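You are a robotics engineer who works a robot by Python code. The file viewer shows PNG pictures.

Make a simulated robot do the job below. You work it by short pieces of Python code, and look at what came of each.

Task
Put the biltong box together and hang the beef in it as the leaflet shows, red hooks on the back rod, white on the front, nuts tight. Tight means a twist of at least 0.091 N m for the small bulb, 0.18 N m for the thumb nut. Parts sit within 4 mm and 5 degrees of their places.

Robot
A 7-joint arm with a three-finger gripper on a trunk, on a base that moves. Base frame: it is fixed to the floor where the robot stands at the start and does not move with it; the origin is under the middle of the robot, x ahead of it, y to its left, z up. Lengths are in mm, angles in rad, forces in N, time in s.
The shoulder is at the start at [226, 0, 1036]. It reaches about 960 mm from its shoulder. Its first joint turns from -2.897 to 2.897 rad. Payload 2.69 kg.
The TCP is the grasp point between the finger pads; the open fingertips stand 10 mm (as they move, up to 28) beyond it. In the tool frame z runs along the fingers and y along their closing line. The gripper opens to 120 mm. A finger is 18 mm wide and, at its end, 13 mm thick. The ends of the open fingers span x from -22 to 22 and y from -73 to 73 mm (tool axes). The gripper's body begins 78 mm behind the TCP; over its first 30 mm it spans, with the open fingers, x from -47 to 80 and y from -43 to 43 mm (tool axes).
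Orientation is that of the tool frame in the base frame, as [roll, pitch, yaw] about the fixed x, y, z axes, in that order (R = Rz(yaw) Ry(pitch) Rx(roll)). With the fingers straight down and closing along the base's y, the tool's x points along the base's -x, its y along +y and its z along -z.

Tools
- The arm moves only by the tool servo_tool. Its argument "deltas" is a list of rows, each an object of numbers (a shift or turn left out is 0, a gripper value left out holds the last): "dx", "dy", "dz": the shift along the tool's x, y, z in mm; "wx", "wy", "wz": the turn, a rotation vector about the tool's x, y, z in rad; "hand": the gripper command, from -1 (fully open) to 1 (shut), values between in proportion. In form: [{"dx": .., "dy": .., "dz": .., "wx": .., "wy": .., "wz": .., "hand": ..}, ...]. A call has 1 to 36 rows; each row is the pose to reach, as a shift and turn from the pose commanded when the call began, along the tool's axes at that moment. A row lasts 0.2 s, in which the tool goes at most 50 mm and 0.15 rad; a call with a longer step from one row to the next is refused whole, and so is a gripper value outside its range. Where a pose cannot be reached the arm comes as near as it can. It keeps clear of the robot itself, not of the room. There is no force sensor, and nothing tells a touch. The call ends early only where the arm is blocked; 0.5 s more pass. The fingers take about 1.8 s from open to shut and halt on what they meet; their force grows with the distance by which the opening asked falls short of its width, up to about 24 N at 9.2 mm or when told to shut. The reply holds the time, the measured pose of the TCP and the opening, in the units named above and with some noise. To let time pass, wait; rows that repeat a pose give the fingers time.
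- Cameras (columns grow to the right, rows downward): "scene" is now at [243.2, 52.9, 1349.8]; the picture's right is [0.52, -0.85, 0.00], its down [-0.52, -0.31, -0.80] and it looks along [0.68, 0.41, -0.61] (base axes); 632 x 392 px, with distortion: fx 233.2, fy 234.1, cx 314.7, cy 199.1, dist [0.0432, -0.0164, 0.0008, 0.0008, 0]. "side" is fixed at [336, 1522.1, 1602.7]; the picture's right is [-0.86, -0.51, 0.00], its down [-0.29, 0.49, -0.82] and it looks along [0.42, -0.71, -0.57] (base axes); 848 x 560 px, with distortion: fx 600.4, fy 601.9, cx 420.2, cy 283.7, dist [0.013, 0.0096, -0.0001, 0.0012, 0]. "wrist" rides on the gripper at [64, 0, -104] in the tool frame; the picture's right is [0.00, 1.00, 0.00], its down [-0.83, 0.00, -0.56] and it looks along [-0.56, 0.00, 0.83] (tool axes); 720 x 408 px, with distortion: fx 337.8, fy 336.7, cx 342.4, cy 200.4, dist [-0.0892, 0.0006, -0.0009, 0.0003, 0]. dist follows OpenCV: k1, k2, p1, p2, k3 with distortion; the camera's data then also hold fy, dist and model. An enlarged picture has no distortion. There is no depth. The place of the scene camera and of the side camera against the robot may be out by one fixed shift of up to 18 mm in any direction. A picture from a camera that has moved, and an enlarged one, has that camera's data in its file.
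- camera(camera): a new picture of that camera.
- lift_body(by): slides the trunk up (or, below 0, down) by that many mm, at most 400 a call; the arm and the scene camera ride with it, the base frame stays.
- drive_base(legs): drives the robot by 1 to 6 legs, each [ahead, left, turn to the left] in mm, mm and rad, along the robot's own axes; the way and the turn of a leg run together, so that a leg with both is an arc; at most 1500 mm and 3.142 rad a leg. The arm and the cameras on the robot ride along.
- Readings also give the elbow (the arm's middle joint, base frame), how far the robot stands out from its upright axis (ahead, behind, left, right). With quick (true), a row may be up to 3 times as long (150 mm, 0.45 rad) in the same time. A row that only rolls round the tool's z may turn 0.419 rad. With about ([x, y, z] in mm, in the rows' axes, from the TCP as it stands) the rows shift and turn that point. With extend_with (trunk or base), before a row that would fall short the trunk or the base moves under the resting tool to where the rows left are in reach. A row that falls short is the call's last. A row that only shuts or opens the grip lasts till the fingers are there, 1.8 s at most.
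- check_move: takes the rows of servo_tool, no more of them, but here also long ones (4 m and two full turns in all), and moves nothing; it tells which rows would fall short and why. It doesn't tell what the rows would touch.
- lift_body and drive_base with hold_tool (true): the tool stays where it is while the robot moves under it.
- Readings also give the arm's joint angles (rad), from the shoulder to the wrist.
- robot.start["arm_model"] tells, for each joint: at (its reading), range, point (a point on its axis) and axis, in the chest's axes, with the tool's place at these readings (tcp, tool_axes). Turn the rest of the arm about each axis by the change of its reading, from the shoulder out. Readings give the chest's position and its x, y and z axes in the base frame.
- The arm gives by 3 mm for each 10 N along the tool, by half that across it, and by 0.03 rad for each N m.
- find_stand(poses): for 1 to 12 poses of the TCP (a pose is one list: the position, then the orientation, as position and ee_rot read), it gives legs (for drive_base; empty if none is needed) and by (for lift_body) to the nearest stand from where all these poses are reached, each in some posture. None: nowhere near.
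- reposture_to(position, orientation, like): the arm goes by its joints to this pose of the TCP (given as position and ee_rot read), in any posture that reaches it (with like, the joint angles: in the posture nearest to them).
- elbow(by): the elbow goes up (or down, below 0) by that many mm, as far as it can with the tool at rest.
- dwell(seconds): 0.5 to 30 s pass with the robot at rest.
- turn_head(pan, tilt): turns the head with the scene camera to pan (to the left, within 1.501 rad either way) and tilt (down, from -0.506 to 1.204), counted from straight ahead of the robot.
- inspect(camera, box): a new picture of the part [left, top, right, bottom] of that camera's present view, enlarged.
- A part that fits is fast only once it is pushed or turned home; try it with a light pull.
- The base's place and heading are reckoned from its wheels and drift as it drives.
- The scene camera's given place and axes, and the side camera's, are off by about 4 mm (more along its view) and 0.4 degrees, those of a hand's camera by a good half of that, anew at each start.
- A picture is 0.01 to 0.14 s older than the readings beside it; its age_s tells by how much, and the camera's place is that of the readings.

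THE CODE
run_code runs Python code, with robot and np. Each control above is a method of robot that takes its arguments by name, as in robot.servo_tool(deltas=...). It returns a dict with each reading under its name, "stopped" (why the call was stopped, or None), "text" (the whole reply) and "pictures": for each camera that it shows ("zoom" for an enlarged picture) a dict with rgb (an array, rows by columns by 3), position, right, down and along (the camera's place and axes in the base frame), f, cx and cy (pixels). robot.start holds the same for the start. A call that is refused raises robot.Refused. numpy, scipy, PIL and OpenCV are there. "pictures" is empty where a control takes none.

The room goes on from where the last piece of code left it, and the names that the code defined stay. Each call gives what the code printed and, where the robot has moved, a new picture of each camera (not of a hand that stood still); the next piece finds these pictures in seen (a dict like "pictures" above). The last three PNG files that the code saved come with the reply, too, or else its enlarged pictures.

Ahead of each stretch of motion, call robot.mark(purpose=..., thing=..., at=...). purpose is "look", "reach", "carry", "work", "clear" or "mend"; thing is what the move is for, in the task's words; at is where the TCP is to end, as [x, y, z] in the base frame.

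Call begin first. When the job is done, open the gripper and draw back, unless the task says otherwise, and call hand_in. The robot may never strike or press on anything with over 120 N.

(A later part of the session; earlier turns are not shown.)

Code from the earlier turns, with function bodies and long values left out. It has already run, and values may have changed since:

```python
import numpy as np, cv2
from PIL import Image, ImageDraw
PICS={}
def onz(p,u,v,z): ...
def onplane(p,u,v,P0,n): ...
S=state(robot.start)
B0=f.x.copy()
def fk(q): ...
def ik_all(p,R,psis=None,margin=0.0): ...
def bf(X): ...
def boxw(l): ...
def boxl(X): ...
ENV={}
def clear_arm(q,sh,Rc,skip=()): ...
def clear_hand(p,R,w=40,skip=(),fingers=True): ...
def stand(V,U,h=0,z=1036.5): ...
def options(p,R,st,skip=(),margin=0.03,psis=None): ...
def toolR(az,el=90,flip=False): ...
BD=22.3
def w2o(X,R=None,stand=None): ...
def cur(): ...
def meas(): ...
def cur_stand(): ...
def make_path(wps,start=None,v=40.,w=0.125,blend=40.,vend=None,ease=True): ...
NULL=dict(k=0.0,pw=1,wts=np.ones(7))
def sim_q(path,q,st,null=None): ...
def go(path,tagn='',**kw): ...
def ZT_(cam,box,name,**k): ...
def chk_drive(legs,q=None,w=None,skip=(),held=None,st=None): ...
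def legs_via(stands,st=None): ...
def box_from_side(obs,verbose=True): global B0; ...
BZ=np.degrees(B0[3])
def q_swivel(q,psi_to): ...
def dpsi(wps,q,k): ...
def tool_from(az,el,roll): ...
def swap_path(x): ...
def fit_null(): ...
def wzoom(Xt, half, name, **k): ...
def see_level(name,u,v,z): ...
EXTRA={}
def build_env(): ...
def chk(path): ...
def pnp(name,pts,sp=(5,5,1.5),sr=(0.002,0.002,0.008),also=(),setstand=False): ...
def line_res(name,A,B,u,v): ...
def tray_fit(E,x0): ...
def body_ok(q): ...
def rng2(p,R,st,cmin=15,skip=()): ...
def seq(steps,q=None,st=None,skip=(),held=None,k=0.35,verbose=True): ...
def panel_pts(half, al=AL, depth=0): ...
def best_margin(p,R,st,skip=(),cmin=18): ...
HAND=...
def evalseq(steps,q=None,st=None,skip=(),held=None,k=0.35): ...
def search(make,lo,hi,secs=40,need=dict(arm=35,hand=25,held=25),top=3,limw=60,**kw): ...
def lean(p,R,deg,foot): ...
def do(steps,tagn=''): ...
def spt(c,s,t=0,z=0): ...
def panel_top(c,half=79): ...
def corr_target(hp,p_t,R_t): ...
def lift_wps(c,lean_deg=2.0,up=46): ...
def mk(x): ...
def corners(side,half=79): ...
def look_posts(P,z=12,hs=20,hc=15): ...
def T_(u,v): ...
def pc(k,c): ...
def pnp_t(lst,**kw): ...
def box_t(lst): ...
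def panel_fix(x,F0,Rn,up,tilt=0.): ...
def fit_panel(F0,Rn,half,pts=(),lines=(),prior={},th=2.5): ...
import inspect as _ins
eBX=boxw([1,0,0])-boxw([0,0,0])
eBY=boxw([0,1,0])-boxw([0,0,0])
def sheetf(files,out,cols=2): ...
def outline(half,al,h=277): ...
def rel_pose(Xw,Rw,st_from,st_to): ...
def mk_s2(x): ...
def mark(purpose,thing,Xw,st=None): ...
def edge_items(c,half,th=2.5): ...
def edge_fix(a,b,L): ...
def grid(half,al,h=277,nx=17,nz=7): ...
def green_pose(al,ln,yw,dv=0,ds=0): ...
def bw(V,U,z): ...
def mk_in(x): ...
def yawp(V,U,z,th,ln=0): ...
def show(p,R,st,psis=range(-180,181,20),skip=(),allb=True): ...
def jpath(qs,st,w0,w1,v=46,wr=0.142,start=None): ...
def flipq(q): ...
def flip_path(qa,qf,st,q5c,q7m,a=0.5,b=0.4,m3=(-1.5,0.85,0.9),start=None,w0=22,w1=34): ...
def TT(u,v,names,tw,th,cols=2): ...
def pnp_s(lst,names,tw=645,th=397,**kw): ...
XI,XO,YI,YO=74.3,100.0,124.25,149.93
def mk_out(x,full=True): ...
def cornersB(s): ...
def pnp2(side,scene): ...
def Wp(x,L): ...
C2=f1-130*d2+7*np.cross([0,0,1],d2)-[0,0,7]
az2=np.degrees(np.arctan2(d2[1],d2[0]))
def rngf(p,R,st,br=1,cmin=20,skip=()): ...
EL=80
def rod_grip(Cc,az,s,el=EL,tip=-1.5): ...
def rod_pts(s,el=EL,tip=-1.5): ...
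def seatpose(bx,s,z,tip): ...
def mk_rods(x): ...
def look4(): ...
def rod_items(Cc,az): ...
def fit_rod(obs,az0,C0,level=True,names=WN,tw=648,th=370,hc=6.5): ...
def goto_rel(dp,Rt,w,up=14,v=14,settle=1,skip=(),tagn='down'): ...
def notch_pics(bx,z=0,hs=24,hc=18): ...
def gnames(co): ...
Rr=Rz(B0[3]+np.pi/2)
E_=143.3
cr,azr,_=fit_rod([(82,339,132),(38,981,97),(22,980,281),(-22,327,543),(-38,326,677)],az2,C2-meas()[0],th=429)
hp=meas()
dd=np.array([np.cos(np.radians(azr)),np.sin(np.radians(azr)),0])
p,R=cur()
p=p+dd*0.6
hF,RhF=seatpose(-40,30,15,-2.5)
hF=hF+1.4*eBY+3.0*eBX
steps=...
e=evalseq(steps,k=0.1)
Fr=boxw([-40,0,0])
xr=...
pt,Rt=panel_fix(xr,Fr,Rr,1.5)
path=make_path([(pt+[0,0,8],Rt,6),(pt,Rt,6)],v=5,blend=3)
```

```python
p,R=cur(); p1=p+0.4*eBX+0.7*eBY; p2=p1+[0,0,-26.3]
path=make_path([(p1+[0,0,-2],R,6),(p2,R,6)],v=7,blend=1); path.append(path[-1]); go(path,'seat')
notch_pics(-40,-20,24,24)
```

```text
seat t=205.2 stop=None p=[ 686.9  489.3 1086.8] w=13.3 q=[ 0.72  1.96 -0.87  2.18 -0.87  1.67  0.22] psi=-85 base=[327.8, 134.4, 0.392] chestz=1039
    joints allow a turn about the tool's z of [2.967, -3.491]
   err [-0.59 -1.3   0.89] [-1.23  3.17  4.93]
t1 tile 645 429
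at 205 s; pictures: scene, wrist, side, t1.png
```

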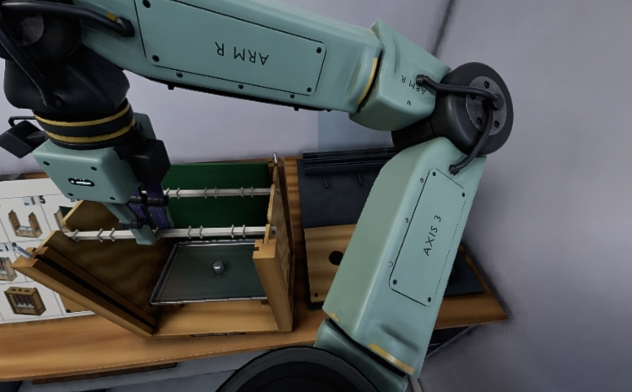

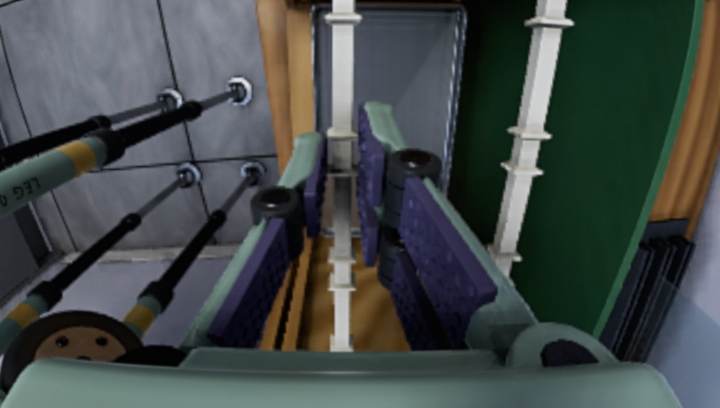

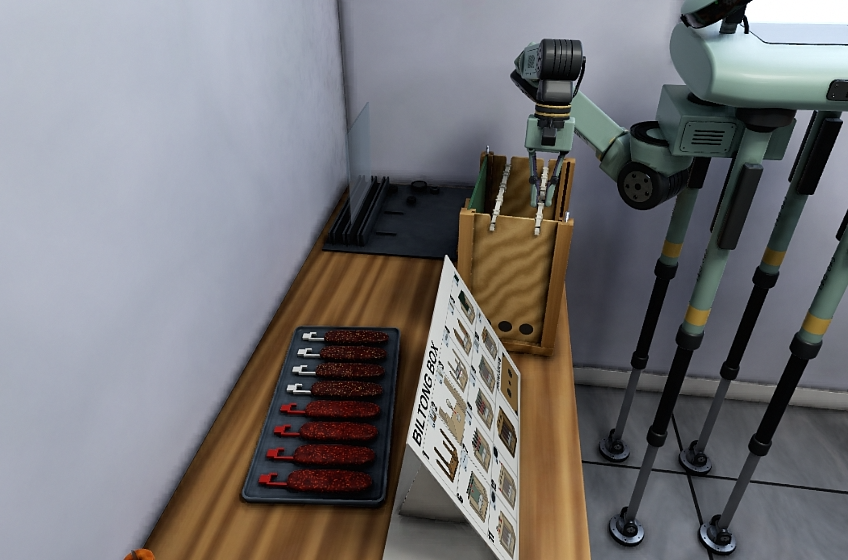

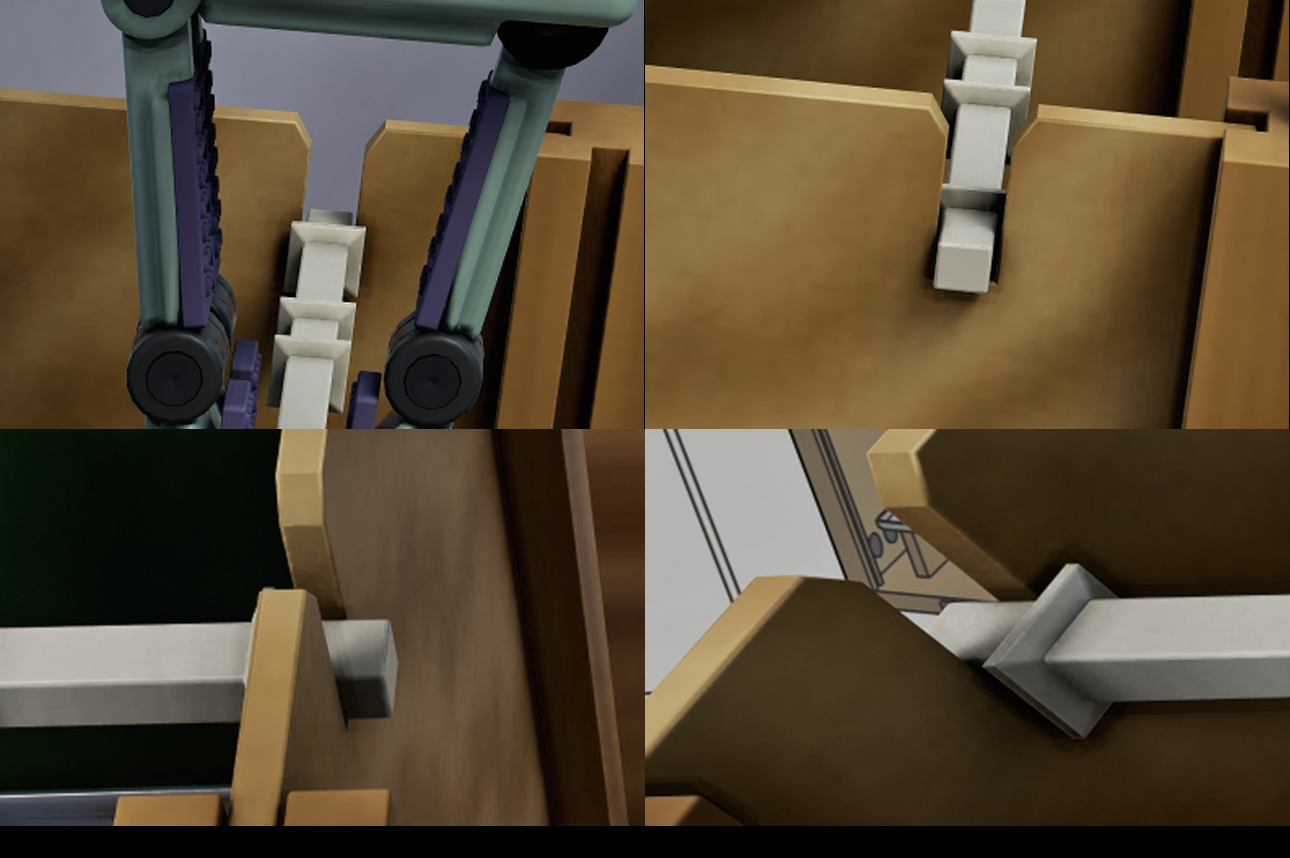

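```python
p,R=cur(); mark('clear','rod',p+[0,0,55]); go([(p,R,24)],'open')
EXTRA['rodF']=(-47,-33.5,-143,143,-32.5,-19.5); build_env()
ZT_('side',[250,395,400,500],'A0',scale=1.5); ZT_('side',[275,322,400,405],'A1',scale=1.5)
```

```text
open t=205.8 stop=None p=[ 686.8  489.2 1086.7] w=23.6 q=[ 0.72  1.96 -0.87  2.18 -0.87  1.67  0.22] psi=-85 base=[327.8, 134.4, 0.392] chestz=1039
    joints allow a turn about the tool's z of [2.967, -3.491]
   err [-0.69 -1.4   0.79] [-1.23  3.17  4.93]
at 206 s; pictures: scene, wrist, side, A0.png, A1.png
```

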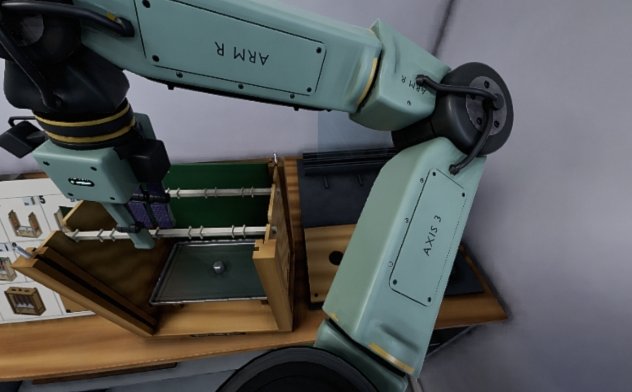

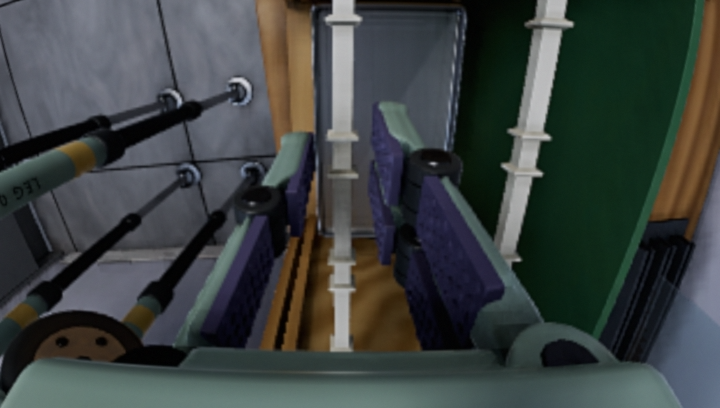

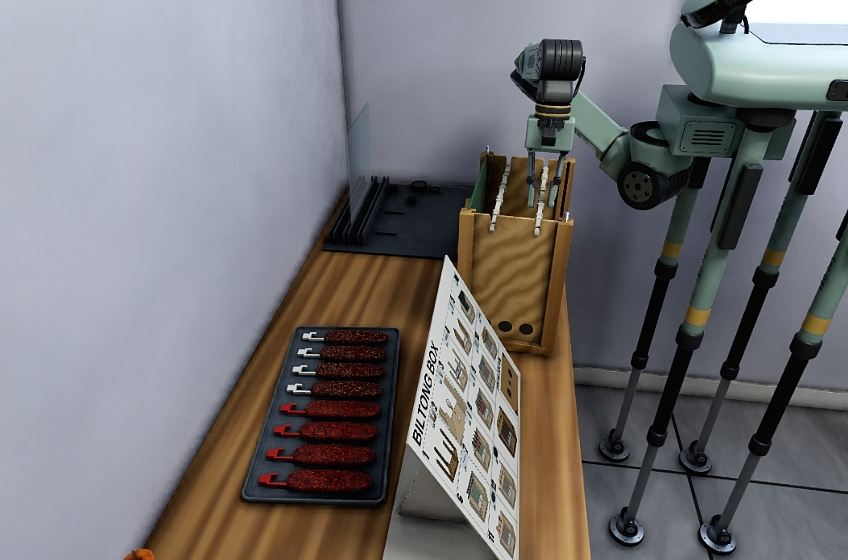

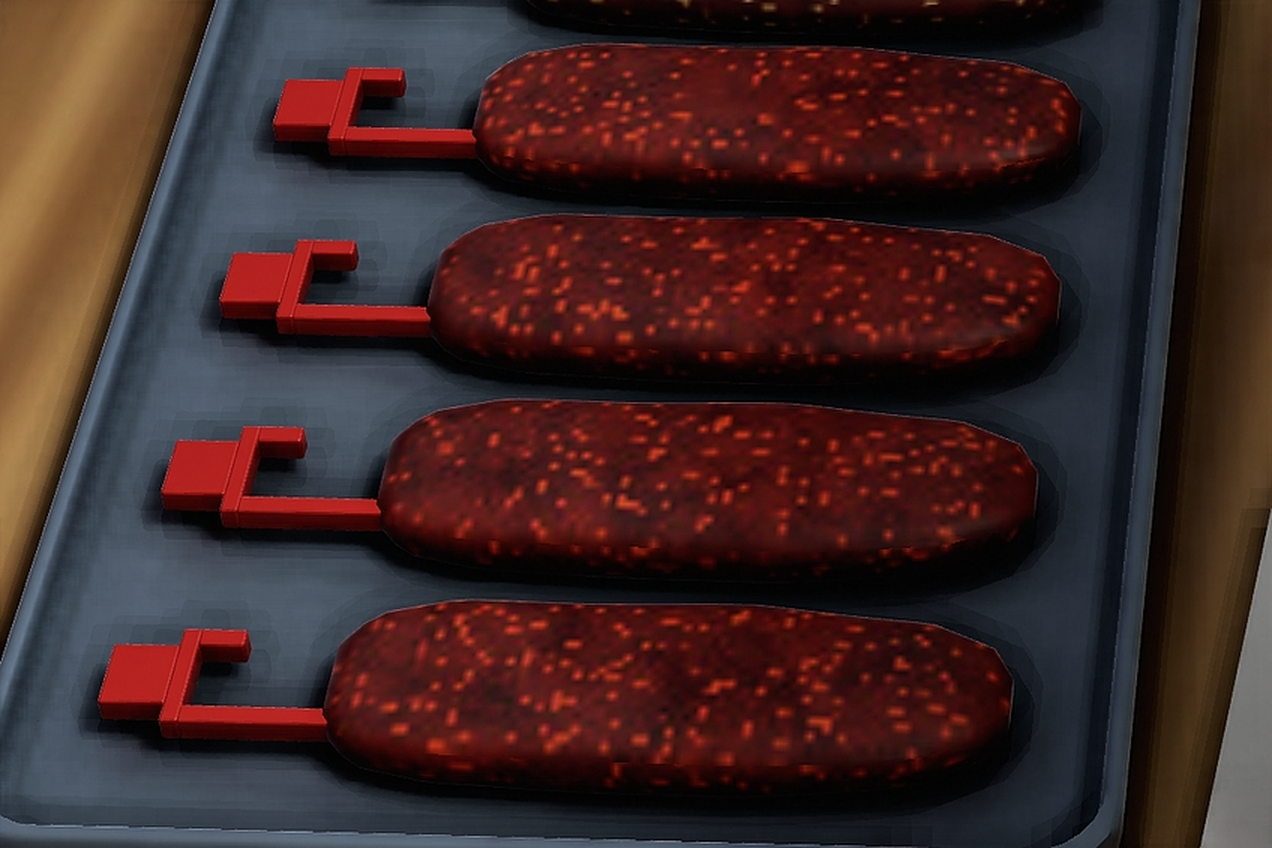

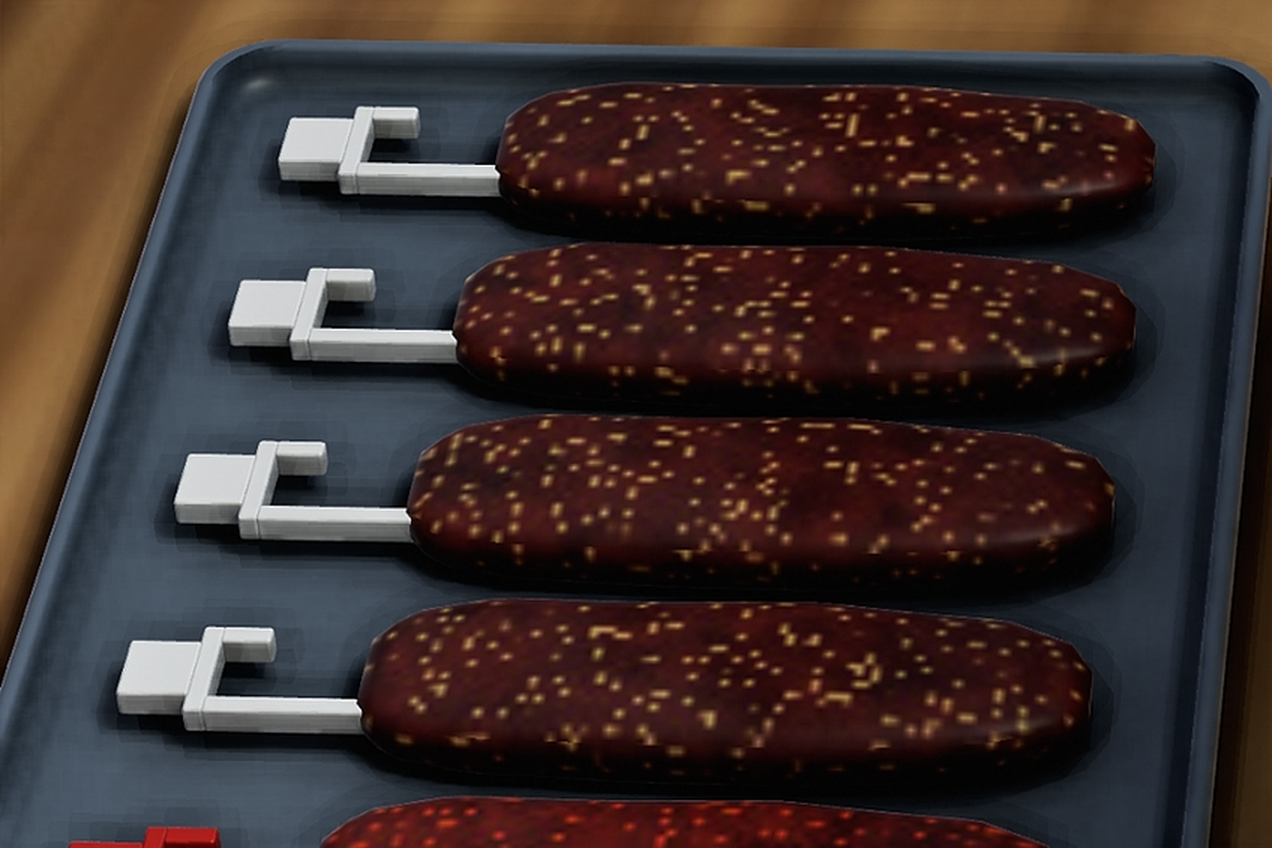

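```python
tabs=[('A1',288,118,279,160,1155,160),('A1',238,280,229,325,1136,322),('A1',185,454,175,502,1115,497),('A1',127,641,117,695,1092,690),('A0',283,80,274,122,1081,120),('A0',229,252,220,300,1060,288),('A0',172,440,161,493,1037,485),('A0',109,644,98,703,1014,690)]
STR=[]
for n,u1,v1,u2,v2,u3,v3 in tabs:
    a_,b_=onz(PICS[n],u1,v1,792.7),onz(PICS[n],u2,v2,792.7); t=0.5*(a_+b_); t[2]=790; e=onz(PICS[n],u3,v3,791)
    STR.append(t); print(bf(t).round(1),'tab w %.1f'%np.linalg.norm(a_-b_),'len %.1f'%np.linalg.norm(e-t),'az %.1f'%(np.degrees(np.arctan2(*(t-e)[1::-1]))-BD))
dd=STR[7]-STR[0]; SAZ=np.degrees(np.arctan2(dd[1],dd[0]))-90; print('row normal',SAZ-BD,np.linalg.norm(dd)/7)
print([ (k,bf(v[0]).round(),v[2]) for k,v in ENV.items() if k.startswith('leaf')])
print(np.round(HAND,0) if not isinstance(HAND,dict) else HAND)
```

```text
[1281.7  345.7  790. ] tab w 13.6 len 179.9 az 6.9
[1275.7  396.4  790. ] tab w 13.6 len 180.1 az 7.1
[1269.8  447.2  790. ] tab w 13.5 len 180.1 az 7.3
[1263.8  498.4  790. ] tab w 14.1 len 180.1 az 7.1
[1257.8  548.8  790. ] tab w 12.8 len 180.0 az 7.1
[1251.9  599.6  790. ] tab w 13.5 len 180.0 az 7.8
[1245.9  650.6  790. ] tab w 13.7 len 180.1 az 7.4
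[1239.9  701.6  790. ] tab w 14.0 len 180.4 az 7.6
row normal 6.688578729862851 51.18724943008274
[('leaf0', array([932., 596., 802.]), array([ 93.5, 216. ,  22. ])), ('leaf1', array([926., 596., 846.]), array([ 64.08, 216.  ,  22.  ])), ('leaf2', array([938., 596., 890.]), array([ 52.17, 216.  ,  22.  ])), ('leaf3', array([950., 596., 934.]), array([ 40.25, 216.  ,  22.  ])), ('leaf4', array([962., 596., 978.]), array([ 28.33, 216.  ,  22.  ])), ('leaf5', array([ 974.,  596., 1022.]), array([ 16.42, 216.  ,  22.  ]))]
[[ -18.  -35.  -92.    8.]
 [ -18.  -35. -115.    8.]
 [ -18.  -35. -135.    8.]
 [ -18.    0.  -92.    8.]
 [ -18.    0. -115.    8.]
 [ -18.    0. -135.    8.]
 [ -18.   35.  -92.    8.]
 [ -18.   35. -115.    8.]
 [ -18.   35. -135.    8.]
 [   0.  -35.  -92.    8.]
 [   0.  -35. -115.    8.]
 [   0.  -35. -135.    8.]
 [   0.    0.  -92.    8.]
 [   0.    0. -115.    8.]
 [   0.    0. -135.    8.]
 [   0.   35.  -92.    8.]
 [   0.   35. -115.    8.]
 [   0.   35. -135.    8.]
 [  18.  -35.  -92.    8.]
 [  18.  -35. -115.    8.]
 [  18.  -35. -135.    8.]
 [  18.    0.  -92.    8.]
 [  18.    0. -115.    8.]
 [  18.    0. -135.    8.]
 [  18.   35.  -92.    8.]
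 [  18.   35. -115.    8.]
 [  18.   35. -135.    8.]
 [ -38.  -14. -100.    8.]
 [ -38.  -14. -128.    8.]
 [ -38.   14. -100.    8.]
 [ -38.   14. -128.    8.]
 [  66.   -8. -108.   13.]
 [  66.   -8. -125.   13.]
 [  66.    8. -108.   13.]
 [  66.    8. -125.   13.]
 [  80.   -8. -108.   13.]
 [  80.   -8. -125.   13.]
 [  80.    8. -108.   13.]
 [  80.    8. -125.   13.]
 [  40.    0. -135.    8.]
 [   0.    0. -150.   36.]
 [   0.    0. -175.   35.]
 [   0.    0. -205.   34.]]
at 206 s; pictures: none, as the robot has not moved
```

```python
SAZ=BD+7.0; ds=np.array([np.cos(np.radians(SAZ)),np.sin(np.radians(SAZ)),0])
def pickpose(i,el=90): 
    R=toolR(SAZ,el); return STR[i]-19.5*ds-R@[-6.5,0,23],R
for i in (0,3,4,7):
    pp,R=pickpose(i); print('strip',i,bf(pp).round(),clear_hand(pp,R,32,('bench',)))
    for V in (590,625):
        print('  V',V,' ; '.join('%d: %s'%(U,rngf(pp,R,stand(V,U))) for U in (400,480,560,640,720,800)))
print()
def hang_R(side,el,under):
    "tool along the rod; side=+1: wrist on the right"
    return toolR(BZ+90*side,el,flip=under)
for side,under,el in ((1,False,55),(1,False,65),(1,True,55),(1,True,65),(-1,False,55),(-1,False,65),(-1,True,65)):
    R=hang_R(side,el,under); print('side',side,'under',under,'el',el)
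    for V in (420,500,580):
        print('  V',V,' ; '.join('%d: %s | %s'%(U,rngf(boxw([0,30,195]),R,stand(V,U)),rngf(boxw([40,30,0]),R,stand(V,U))) for U in ((100,250,400,550) if side>0 else (300,450,600,750))))
```

```text
strip 0 [1269.  344.  813.] (np.float64(16.86763360132734), 'hand/wallB')
  V 590 400: . ; 480: . ; 560: . ; 640: . ; 720: . ; 800: .
  V 625 400: . ; 480: . ; 560: -35:-35 q7 -0.2 ; 640: . ; 720: . ; 800: .
strip 3 [1251.  497.  813.] (np.float64(34.75387477815451), 'hand/wallB')
  V 590 400: . ; 480: -45:-35 q7 0.3 ; 560: -55:-35 q7 0.2 ; 640: -50:-35 q7 -0.0 ; 720: -35:-35 q7 -0.2 ; 800: .
  V 625 400: . ; 480: -45:-30 q7 0.3 ; 560: -50:-30 q7 0.2 ; 640: -60:-30 q7 0.1 ; 720: -55:-35 q7 -0.1 ; 800: -40:-35 q7 -0.4
strip 4 [1245.  547.  813.] (np.float64(40.75060868165606), 'hand/wallB')
  V 590 400: . ; 480: -50:-35 q7 0.3 ; 560: -55:-35 q7 0.3 ; 640: -55:-35 q7 0.1 ; 720: -50:-35 q7 -0.1 ; 800: .
  V 625 400: . ; 480: -50:-30 q7 0.4 ; 560: -60:-30 q7 0.3 ; 640: -60:-30 q7 0.2 ; 720: -55:-30 q7 -0.0 ; 800: -50:-35 q7 -0.2
strip 7 [1227.  700.  813.] (np.float64(58.601074183869486), 'hand/wallB')
  V 590 400: . ; 480: -45:-35 q7 0.5 ; 560: -50:-35 q7 0.5 ; 640: -55:-30 q7 0.4 ; 720: -60:-30 q7 0.3 ; 800: -55:-30 q7 0.1
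  V 625 400: -45:-35 q7 0.7 ; 480: -55:-30 q7 0.6 ; 560: -55:-35 q7 0.6 ; 640: -60:-35 q7 0.5 ; 720: -60:-35 q7 0.4 ; 800: -60:-35 q7 0.2

side 1 under False el 55
  V 420 100: -125:-95 q7 -0.4 | -140:-70 q7 -0.5 ; 250: -110:-95 q7 -0.8 | -120:-70 q7 -0.9 ; 400: . | -115:-70 q7 -1.3 ; 550: . | .
  V 500 100: -130:-95 q7 -0.3 | -140:-75 q7 -0.4 ; 250: -115:-105 q7 -0.6 | -130:-90 q7 -0.7 ; 400: . | -115:-85 q7 -1.2 ; 550: . | -80:-75 q7 -1.7
  V 580 100: -125:-100 q7 -0.2 | -130:-85 q7 -0.3 ; 250: -125:-120 q7 -0.5 | -135:-90 q7 -0.7 ; 400: . | -115:-85 q7 -1.1 ; 550: . | -85:-85 q7 -1.7
side 1 under False el 65
  V 420 100: -105:-100 q7 -0.5 | -125:-75 q7 -0.5 ; 250: . | -115:-75 q7 -0.9 ; 400: . | -105:-70 q7 -1.3 ; 550: . | -75:-55 q7 -1.8
  V 500 100: -110:-100 q7 -0.3 | -125:-75 q7 -0.4 ; 250: . | -120:-85 q7 -0.7 ; 400: . | -110:-90 q7 -1.1 ; 550: . | -90:-85 q7 -1.6
  V 580 100: -115:-100 q7 -0.1 | -120:-80 q7 -0.2 ; 250: . | -125:-90 q7 -0.6 ; 400: . | -110:-90 q7 -1.1 ; 550: . | -90:-90 q7 -1.6
side 1 under True el 55
  V 420 100: -125:-95 q7 2.7 | -140:-70 q7 2.6 ; 250: -110:-95 q7 2.3 | -120:-70 q7 2.2 ; 400: . | -115:-70 q7 1.8 ; 550: . | .
  V 500 100: -120:-95 q7 2.8 | -135:-75 q7 2.7 ; 250: -115:-105 q7 2.5 | -130:-90 q7 2.4 ; 400: . | -115:-85 q7 2.0 ; 550: . | -80:-75 q7 1.4
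  V 580 100: -105:-100 q7 2.9 | -115:-85 q7 2.8 ; 250: -125:-120 q7 2.7 | -135:-90 q7 2.5 ; 400: . | -115:-85 q7 2.0 ; 550: . | -85:-85 q7 1.5
side 1 under True el 65
  V 420 100: -105:-100 q7 2.6 | -125:-75 q7 2.6 ; 250: . | -115:-75 q7 2.3 ; 400: . | -105:-70 q7 1.9 ; 550: . | -75:-55 q7 1.3
  V 500 100: -110:-100 q7 2.9 | -125:-75 q7 2.8 ; 250: . | -120:-85 q7 2.4 ; 400: . | -110:-90 q7 2.0 ; 550: . | -90:-85 q7 1.5
  V 580 100: -100:-100 q7 3.0 | -100:-80 q7 2.8 ; 250: . | -125:-90 q7 2.5 ; 400: . | -110:-90 q7 2.0 ; 550: . | -90:-90 q7 1.6
side -1 under False el 55
  V 420 300: . | . ; 450: . | -70:-70 q7 2.0 ; 600: . | -85:-70 q7 1.7 ; 750: . | -180:-170,-135:-60 q7 1.2
  V 500 300: . | . ; 450: . | . ; 600: . | -85:-85 q7 1.7 ; 750: -105:-105 q7 0.9 | -110:-85 q7 1.3
  V 580 300: . | . ; 450: . | . ; 600: . | . ; 750: . | -105:-85 q7 1.3
side -1 under False el 65
  V 420 300: . | . ; 450: . | -75:-75 q7 2.0 ; 600: . | -90:-70 q7 1.6 ; 750: . | -180:-180,-140:-45 q7 1.1
  V 500 300: . | . ; 450: . | . ; 600: . | . ; 750: . | -110:-80 q7 1.2
  V 580 300: . | . ; 450: . | . ; 600: . | . ; 750: . | -105:-90 q7 1.2
side -1 under True el 65
  V 420 300: . | . ; 450: . | -75:-75 q7 -1.2 ; 600: . | -90:-70 q7 -1.6 ; 750: . | -180:-180,-140:-45 q7 -2.1
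  V 500 300: . | . ; 450: . | . ; 600: . | . ; 750: . | -110:-80 q7 -1.9
  V 580 300: . | . ; 450: . | . ; 600: . | . ; 750: . | -105:-90 q7 -1.9
at 206 s; pictures: none, as the robot has not moved
```

```python
def best_pick(i,el,V,Us=range(420,800,20)):
    pp,R=pickpose(i,el); best=(-99,)
    for U in Us:
        st=stand(V,U); o=[x for x in options(pp,R,st,(),0.03,psis=np.radians(np.arange(-90,1,3))) if x[1][5]>0 and x[1][1]>0 and body_ok(x[1])]
        good=[x for x in o if x[3]>22]
        sc=len(good)+0.01*max([x[3] for x in o],default=-99)
        if o and sc>best[0]:
            b=max(o,key=lambda x:x[3]); best=(round(sc,2),U,'psi %s'%([int(np.degrees(g_[0])) for g_ in (good[:1]+good[-1:])]),'best %.0f %s'%clear_arm(b[1],*st,()),b[1].round(2))
    return best
for i in (0,1,2,4,7):
    for el in (90,85,80):
        print(i,el,best_pick(i,el,625))
o_=w2o(boxw([0,30,330])); o_=o_[0] if isinstance(o_,tuple) else o_
r=robot.find_stand(poses=[[*map(float,o_),3.1416,0,0.3]]); print(r['text'][:400]); print(S['so'])
```

```text
0 90 (np.float64(3.33), 580, 'psi [-39, -33]', 'best 33 elbow/postBL', array([ 0.59,  1.94, -2.52,  0.84, -0.61,  1.24, -0.23]))
0 85 (np.float64(5.42), 620, 'psi [-45, -33]', 'best 42 fore/leaf5', array([ 0.68,  1.95, -2.51,  0.88, -0.59,  1.14, -0.3 ]))
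0 80 (np.float64(5.41), 660, 'psi [-45, -33]', 'best 41 fore/leaf5', array([ 0.75,  1.95, -2.51,  0.89, -0.55,  1.05, -0.39]))
1 90 (np.float64(7.53), 600, 'psi [-51, -33]', 'best 53 elbow/leaf5', array([ 0.59,  1.99, -2.5 ,  0.97, -0.63,  1.19, -0.16]))
1 85 (np.float64(8.59), 620, 'psi [-54, -33]', 'best 59 fore/leaf5', array([ 0.67,  2.03, -2.49,  1.06, -0.62,  1.06, -0.18]))
1 80 (np.float64(9.65), 640, 'psi [-54, -29]', 'best 65 fore/leaf5', array([ 0.71,  2.07, -2.54,  1.14, -0.55,  0.93, -0.24]))
2 90 (np.float64(9.66), 600, 'psi [-57, -33]', 'best 66 fore/leaf5', array([ 0.57,  2.04, -2.48,  1.1 , -0.64,  1.13, -0.04]))
2 85 (np.float64(10.76), 620, 'psi [-57, -29]', 'best 76 fore/leaf5', array([ 0.61,  2.1 , -2.53,  1.2 , -0.59,  0.99, -0.08]))
2 80 (np.float64(11.69), 660, 'psi [-59, -29]', 'best 69 fore/leaf5', array([ 0.7 ,  2.11, -2.52,  1.24, -0.58,  0.88, -0.16]))
4 90 (np.float64(11.87), 580, 'psi [-59, -29]', 'best 87 fore/leaf5', array([ 0.41,  2.13, -2.51,  1.27, -0.62,  1.05,  0.18]))
4 85 (np.float64(11.78), 720, 'psi [-59, -29]', 'best 78 fore/leaf5', array([ 0.64,  2.12, -2.51,  1.26, -0.61,  0.96, -0.06]))
4 80 (np.float64(10.68), 700, 'psi [-63, -36]', 'best 68 fore/leaf5', array([ 0.73,  2.13, -2.37,  1.4 , -0.77,  0.86,  0.07]))
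7 90 (np.float64(10.9), 540, 'psi [-57, -29]', 'best 90 fore/leaf5', array([ 0.09,  2.12, -2.51,  1.26, -0.61,  1.05,  0.48]))
7 85 (np.float64(10.89), 480, 'psi [-57, -29]', 'best 89 fore/leaf5', array([ 0.  ,  2.13, -2.51,  1.28, -0.68,  0.97,  0.62]))
7 80 (np.float64(9.85), 480, 'psi [-59, -36]', 'best 85 fore/leaf5', array([ 0.09,  2.13, -2.38,  1.39, -0.89,  0.91,  0.78]))
legs: None
by: None
[558.0, 306.0, 306.0, 306.0]
at 206 s; pictures: scene, wrist, side
```

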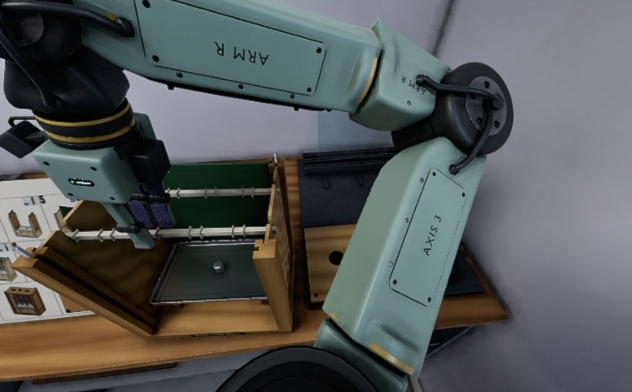

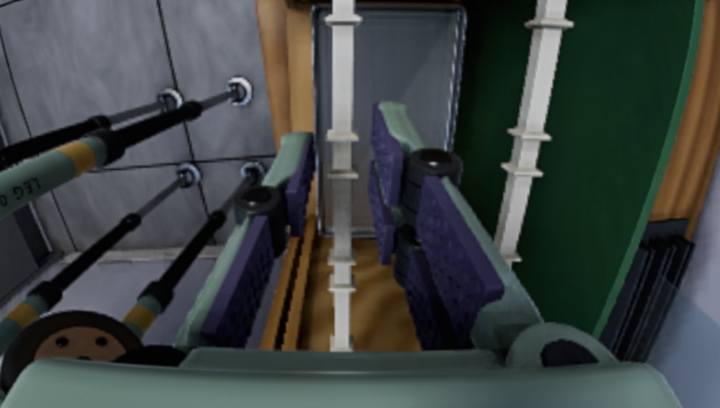

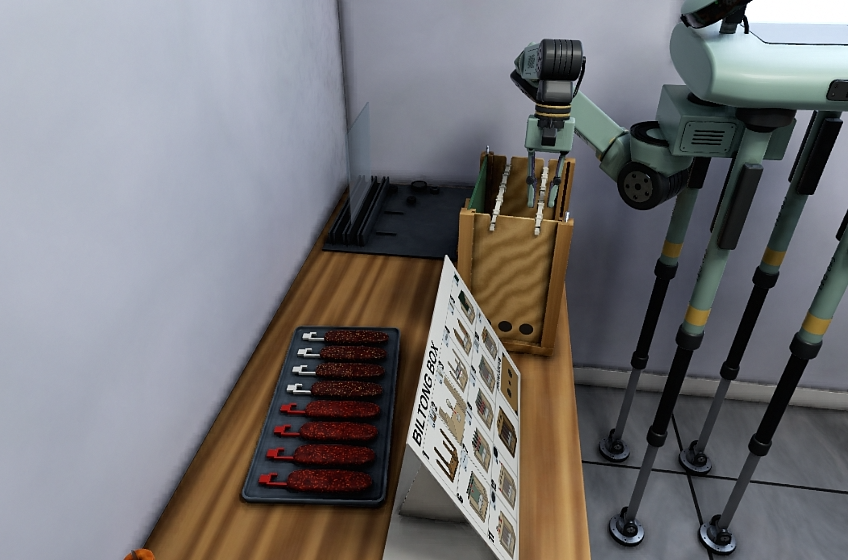

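```python
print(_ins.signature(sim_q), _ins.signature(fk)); o=fk(S['q']); print([np.shape(x) for x in o], np.degrees(o[4]) if np.ndim(o[4])==0 else o[4], o[5])
print(S['el'], cur_stand()[1]@o[0]+cur_stand()[0])
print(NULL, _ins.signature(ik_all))
p0,R0=cur()
for h0 in (60,85):
    q_,_=seq([('m',[(p0+[0,0,h0],R0,30)])],skip=('rodF',),k=0.1)
    for via,end in (([(480,60),(480,480)],(625,560)),([(450,100),(480,560)],(625,600)),([(500,100),(500,500)],(625,560)),([(520,60),(520,500)],(625,640))):
        chk_drive(legs_via(via+[end]),q=q_,w=30)
```

```text
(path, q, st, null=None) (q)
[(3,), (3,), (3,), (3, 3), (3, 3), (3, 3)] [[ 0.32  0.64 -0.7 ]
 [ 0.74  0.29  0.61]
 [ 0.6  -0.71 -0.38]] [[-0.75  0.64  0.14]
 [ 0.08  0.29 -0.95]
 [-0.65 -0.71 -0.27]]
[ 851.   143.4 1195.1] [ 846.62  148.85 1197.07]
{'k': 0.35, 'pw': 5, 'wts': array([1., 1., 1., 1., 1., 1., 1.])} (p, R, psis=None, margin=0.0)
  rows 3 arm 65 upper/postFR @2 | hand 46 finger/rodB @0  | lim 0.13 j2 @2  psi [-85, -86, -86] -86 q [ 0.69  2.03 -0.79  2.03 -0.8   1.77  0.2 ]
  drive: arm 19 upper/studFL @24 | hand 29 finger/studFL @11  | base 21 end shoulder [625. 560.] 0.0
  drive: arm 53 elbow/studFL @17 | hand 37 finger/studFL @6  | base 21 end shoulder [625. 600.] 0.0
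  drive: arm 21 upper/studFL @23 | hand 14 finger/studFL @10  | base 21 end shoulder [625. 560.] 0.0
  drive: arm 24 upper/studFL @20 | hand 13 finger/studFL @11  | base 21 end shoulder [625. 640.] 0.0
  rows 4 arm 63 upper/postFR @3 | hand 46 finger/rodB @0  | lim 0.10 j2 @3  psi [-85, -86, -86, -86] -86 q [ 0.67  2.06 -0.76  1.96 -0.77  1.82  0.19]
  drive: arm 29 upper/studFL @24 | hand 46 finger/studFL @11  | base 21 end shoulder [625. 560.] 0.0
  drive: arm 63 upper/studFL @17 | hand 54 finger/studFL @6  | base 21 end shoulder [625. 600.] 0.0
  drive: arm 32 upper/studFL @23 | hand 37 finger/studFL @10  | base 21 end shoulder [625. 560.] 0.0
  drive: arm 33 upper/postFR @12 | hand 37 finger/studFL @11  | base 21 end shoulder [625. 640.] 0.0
at 206 s; pictures: none, as the robot has not moved
```

```python
pp,Rpk=pickpose(4)
ok=do([('h',None,('rodF',)),('m',[(p0+[0,0,85],R0,30)])],'up')
mark('reach','beef strip with red hook',pp)
if ok: ok=do([('h',None,()),('d',[(470,110),(490,560)])])
```

```text
rows 4 arm 61 upper/postFR @3 | hand 46 finger/rodB @0  | lim 0.12 j2 @3  psi [-86, -87, -87, -88] -88 q [ 0.65  2.05 -0.76  1.96 -0.78  1.83  0.21]
up t=207.5 stop=None p=[ 686.4  491.3 1170.4] w=29.8 q=[ 0.69  2.07 -0.77  1.96 -0.76  1.8   0.18] psi=-85 base=[327.8, 134.4, 0.392] chestz=1039
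    joints allow a turn about the tool's z of [2.793, -3.316]
   err [-1.09  0.7  -0.51] [ 1.34  5.02 -3.89]
  drive: arm 58 upper/studFL @17 | hand 46 finger/studFL @7  | base 78 end shoulder [490. 560.] 0.0
drive t=212.7 stop=None p=[ 397.5  967.1 1169.5] w=29.8 q=[ 0.69  2.07 -0.77  1.96 -0.76  1.8   0.18] psi=-85 base=[37.5, 616.7, 0.395] chestz=1038
   shoulder [ 493.67  561.5  1038.4 ] heading -0.2
at 213 s; pictures: scene, wrist, side
```

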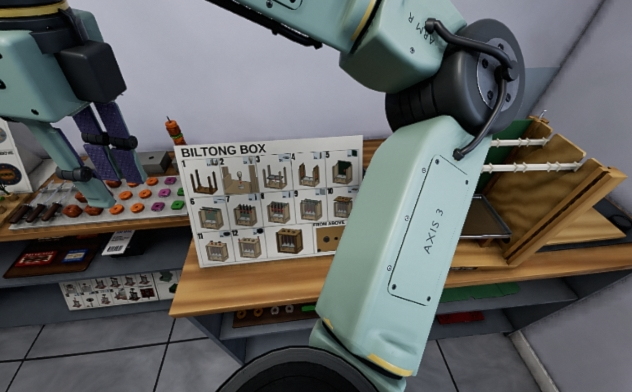

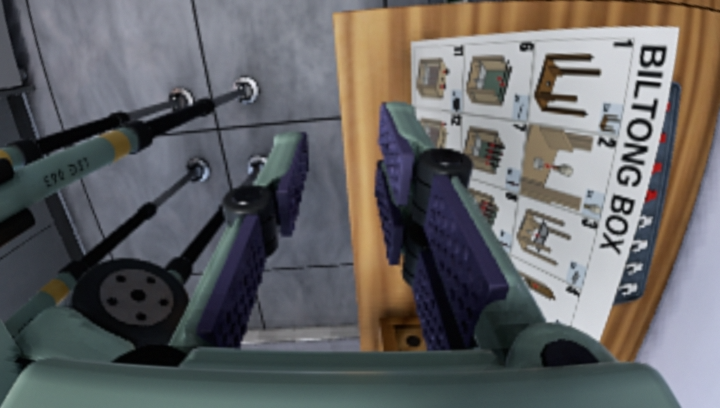

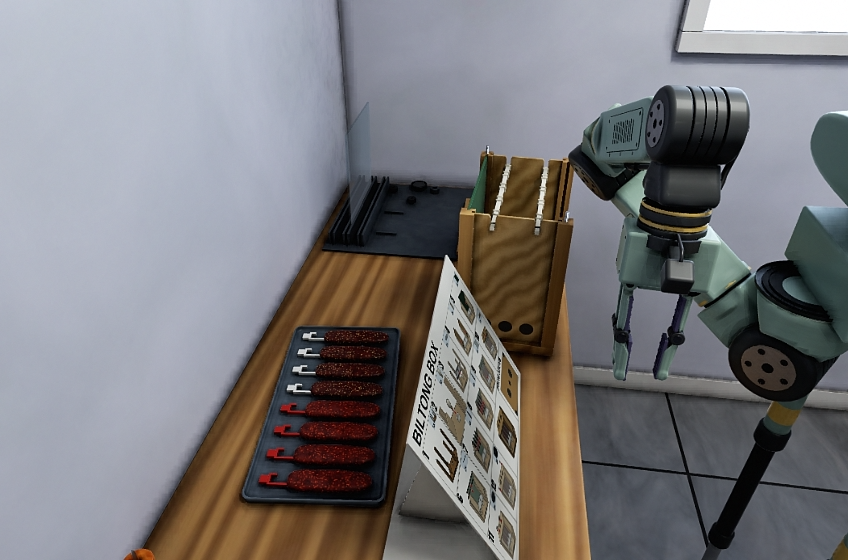

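```python
def rotcrop(name,out,box=None,s=3,rot=90):
    im=Image.fromarray(PICS[name]['rgb'])
    if box: im=im.crop(box)
    im=im.rotate(rot,expand=True); im.resize((int(im.width*s),int(im.height*s)),Image.LANCZOS).save(out+'.png')
ZT_('wrist',[460,125,540,185],'L0',scale=1,save=False); rotcrop('L0','t1',(200,0,620,408),2.6)
ZT_('wrist',[465,175,535,235],'L1',scale=1,save=False); rotcrop('L1','t2',(200,0,620,408),2.6)
ZT_('scene',[228,192,296,230],'L2',scale=2)
```

```text
at 213 s; pictures: t1.png, t2.png, L2.png
```

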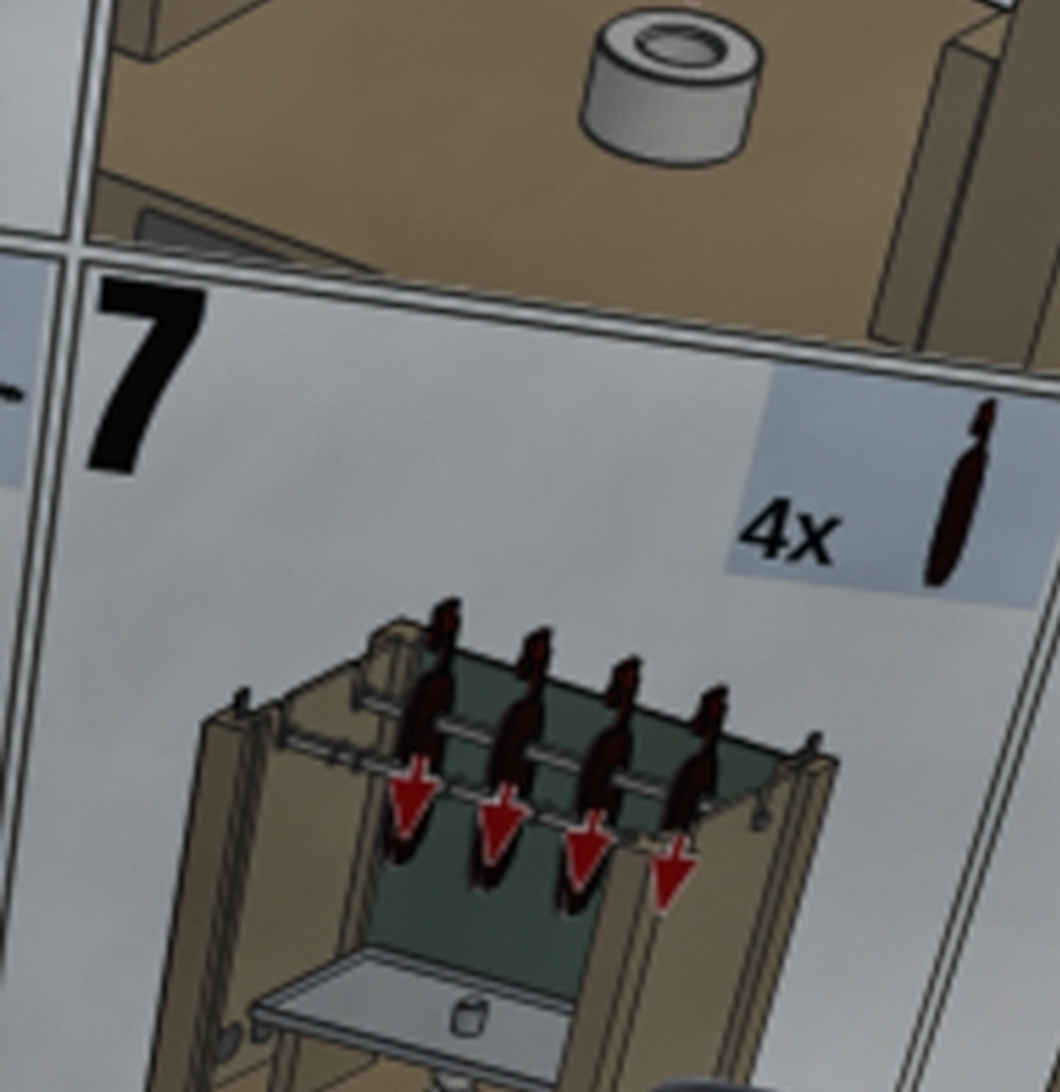

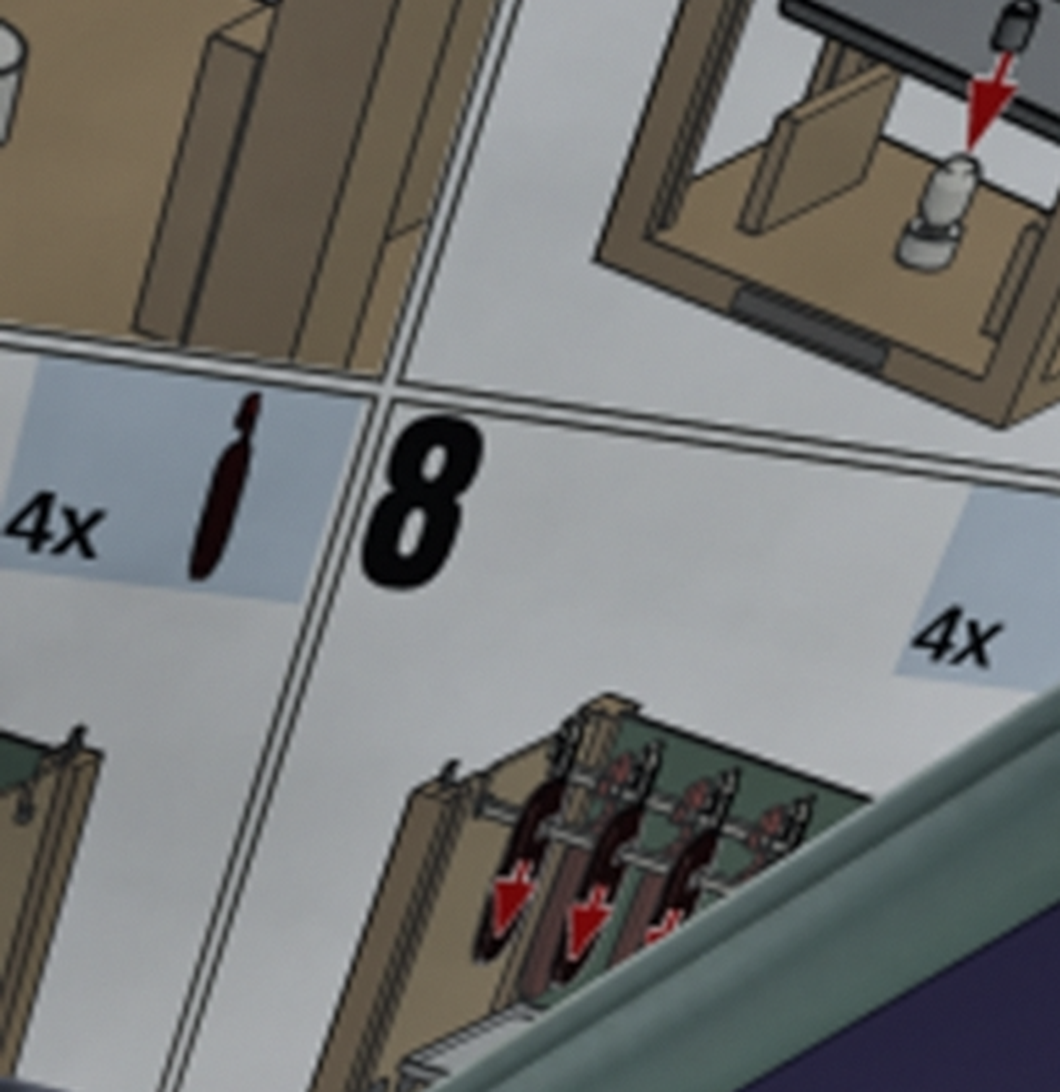

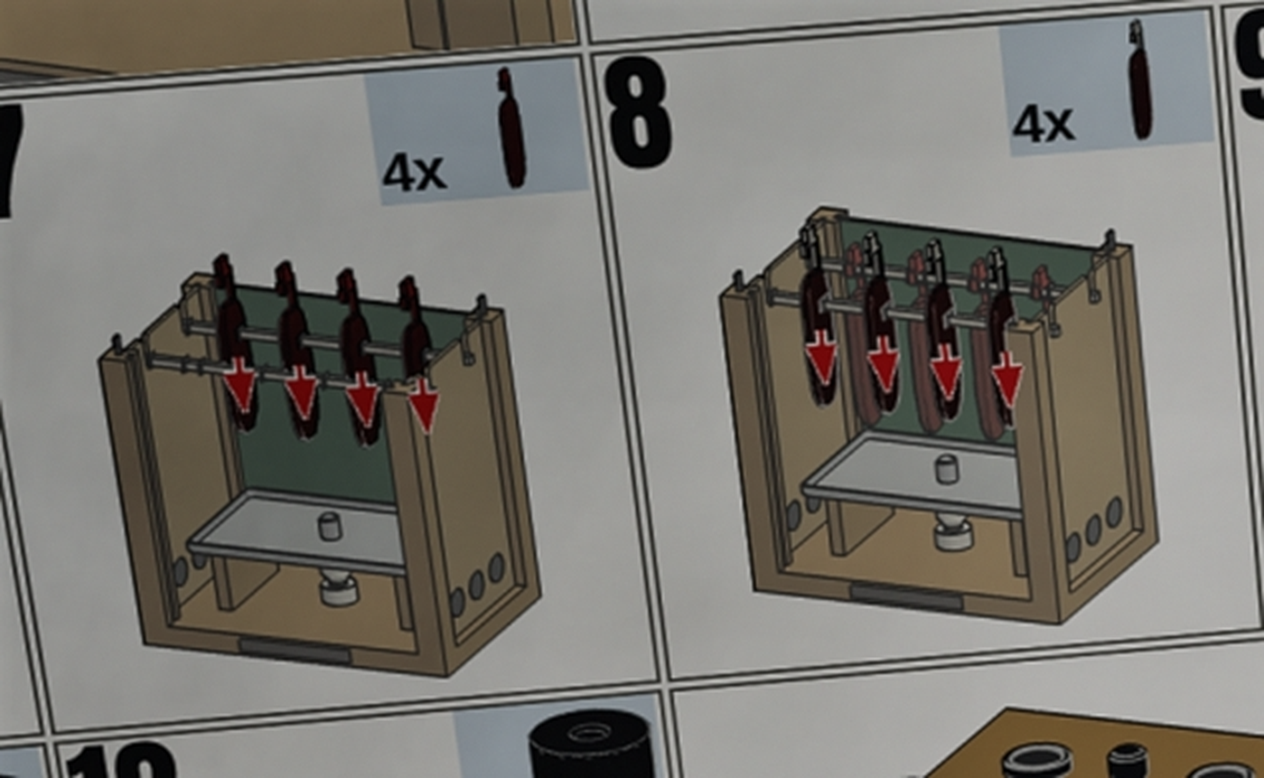

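```python
for bx,by in ((62,90),(62,-90),(-18,90),(-18,-90)):
    print('slot',bx,by,'U %.0f'%bf(boxw([bx,by,0]))[1])
    for V in (400,470,540):
        row=[]
        for dU in (0,120,240,360):
            U=bf(boxw([bx,by,0]))[1]+dU; st=stand(V,U)
            row.append('+%d: %s | %s | %s | %s'%(dU,*[rngf(boxw([bx,by,z]),toolR(BZ+az,el),st).split(' ')[0] for z,az,el in ((195,0,60),(120,0,80),(10,-90,88),(10,-90,78))]))
        print('  V',V,' ;  '.join(row))
```

```text
slot 62 90 U 255
  V 400 +0: -100:-100 | . | -85:-75 | -75:-75 ;  +120: -110:-100 | -90:-90 | -85:-75 | -80:-75 ;  +240: -120:-100 | -90:-90 | -90:-75 | -85:-75 ;  +360: -135:-105 | . | -90:-65 | -90:-70
  V 470 +0: -95:-95 | . | -85:-75 | -75:-75 ;  +120: -105:-100 | -90:-90 | -90:-75 | -80:-75 ;  +240: -115:-110 | . | -90:-80 | -80:-75 ;  +360: -125:-115 | -90:-90 | -90:-75 | -85:-75
  V 540 +0: . | . | -90:-75 | -75:-75 ;  +120: . | . | -90:-85 | -80:-80 ;  +240: . | . | . | . ;  +360: . | . | . | .
slot 62 -90 U 76
  V 400 +0: -100:-100 | . | -85:-75 | -75:-75 ;  +120: -110:-100 | -90:-90 | -85:-75 | -80:-75 ;  +240: -120:-100 | -90:-90 | -90:-75 | -80:-75 ;  +360: -130:-105 | . | -90:-70 | -90:-70
  V 470 +0: -95:-95 | . | -90:-75 | -75:-75 ;  +120: -105:-100 | -90:-90 | -90:-75 | -80:-75 ;  +240: -115:-115 | . | -90:-80 | -80:-80 ;  +360: -125:-120 | . | -90:-80 | -85:-80
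  V 540 +0: . | . | -90:-75 | -75:-75 ;  +120: . | . | -90:-85 | -80:-80 ;  +240: . | . | . | . ;  +360: . | . | . | .
slot -18 90 U 261
  V 400 +0: -95:-95 | . | -90:-75 | -75:-75 ;  +120: -105:-100 | -90:-90 | -90:-75 | -80:-75 ;  +240: -115:-115 | . | -90:-80 | -80:-80 ;  +360: -125:-120 | . | -90:-80 | -85:-80
  V 470 +0: . | . | -90:-75 | -75:-75 ;  +120: . | . | -90:-85 | -80:-80 ;  +240: . | . | . | . ;  +360: . | . | . | .
  V 540 +0: . | . | -90:-80 | -75:-75 ;  +120: . | . | . | . ;  +240: . | . | . | . ;  +360: . | . | . | .
slot -18 -90 U 81
  V 400 +0: -95:-95 | . | -90:-75 | -75:-75 ;  +120: -105:-105 | -90:-90 | -90:-75 | -80:-75 ;  +240: -115:-115 | . | -90:-85 | -80:-80 ;  +360: . | . | -90:-85 | -85:-85
  V 470 +0: . | . | -90:-75 | -75:-75 ;  +120: . | . | -90:-90 | . ;  +240: . | . | . | . ;  +360: . | . | . | .
  V 540 +0: . | . | -90:-80 | -75:-75 ;  +120: . | . | . | . ;  +240: . | . | . | . ;  +360: . | . | . | .
at 213 s; pictures: none, as the robot has not moved
```

```python
def zmax(bx,by,az,el,st):
    lo,hi=-20,300
    if rngf(boxw([bx,by,lo]),toolR(BZ+az,el),st)=='.': return -99
    for _ in range(6):
        m=0.5*(lo+hi)
        if rngf(boxw([bx,by,m]),toolR(BZ+az,el),st)=='.': hi=m
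        else: lo=m
    return round(lo)
bx,by=62,0
for V in (380,430,480,530,580):
    row=[]
    for dU in (100,200,300,400,500):
        st=stand(V,bf(boxw([bx,by,0]))[1]+dU)
        row.append('+%d: %s'%(dU,[zmax(bx,by,az,el,st) for az,el in ((0,60),(0,70),(0,80),(-30,70),(-90,80),(-90,70))]))
    print('V',V,' ; '.join(row))
```

```text
V 380 +100: [225, 170, 120, 130, 30, -5] ; +200: [245, 180, 120, 150, 40, 30] ; +300: [240, 175, 115, 165, 55, 50] ; +400: [185, 125, 60, 145, 35, 85] ; +500: [70, -10, -99, 35, -99, -99]
V 430 +100: [230, 170, 120, 115, 25, -15] ; +200: [240, 185, 125, 140, 45, 30] ; +300: [240, 180, 120, 160, 60, 40] ; +400: [220, 165, 110, 170, 75, 85] ; +500: [125, 65, -5, 100, -15, 50]
V 480 +100: [220, 175, 120, 120, 25, -15] ; +200: [205, 140, 100, 120, 45, 25] ; +300: [205, 130, 75, 105, 30, 35] ; +400: [225, 155, 120, 160, 70, 70] ; +500: [170, 115, 60, 150, 60, 115]
V 530 +100: [190, 135, 85, 80, 25, -20] ; +200: [160, 100, 55, 55, 0, -20] ; +300: [170, 120, 60, 75, -10, -99] ; +400: [170, 105, 50, 95, 0, 5] ; +500: [190, 155, 100, 150, 80, 105]
V 580 +100: [140, 80, 50, 20, -15, -99] ; +200: [155, 100, 60, 55, -99, -99] ; +300: [175, 120, 60, 80, -10, -99] ; +400: [175, 110, 55, 95, 0, 5] ; +500: [155, 105, 45, 110, 20, 35]
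at 213 s; pictures: none, as the robot has not moved
```

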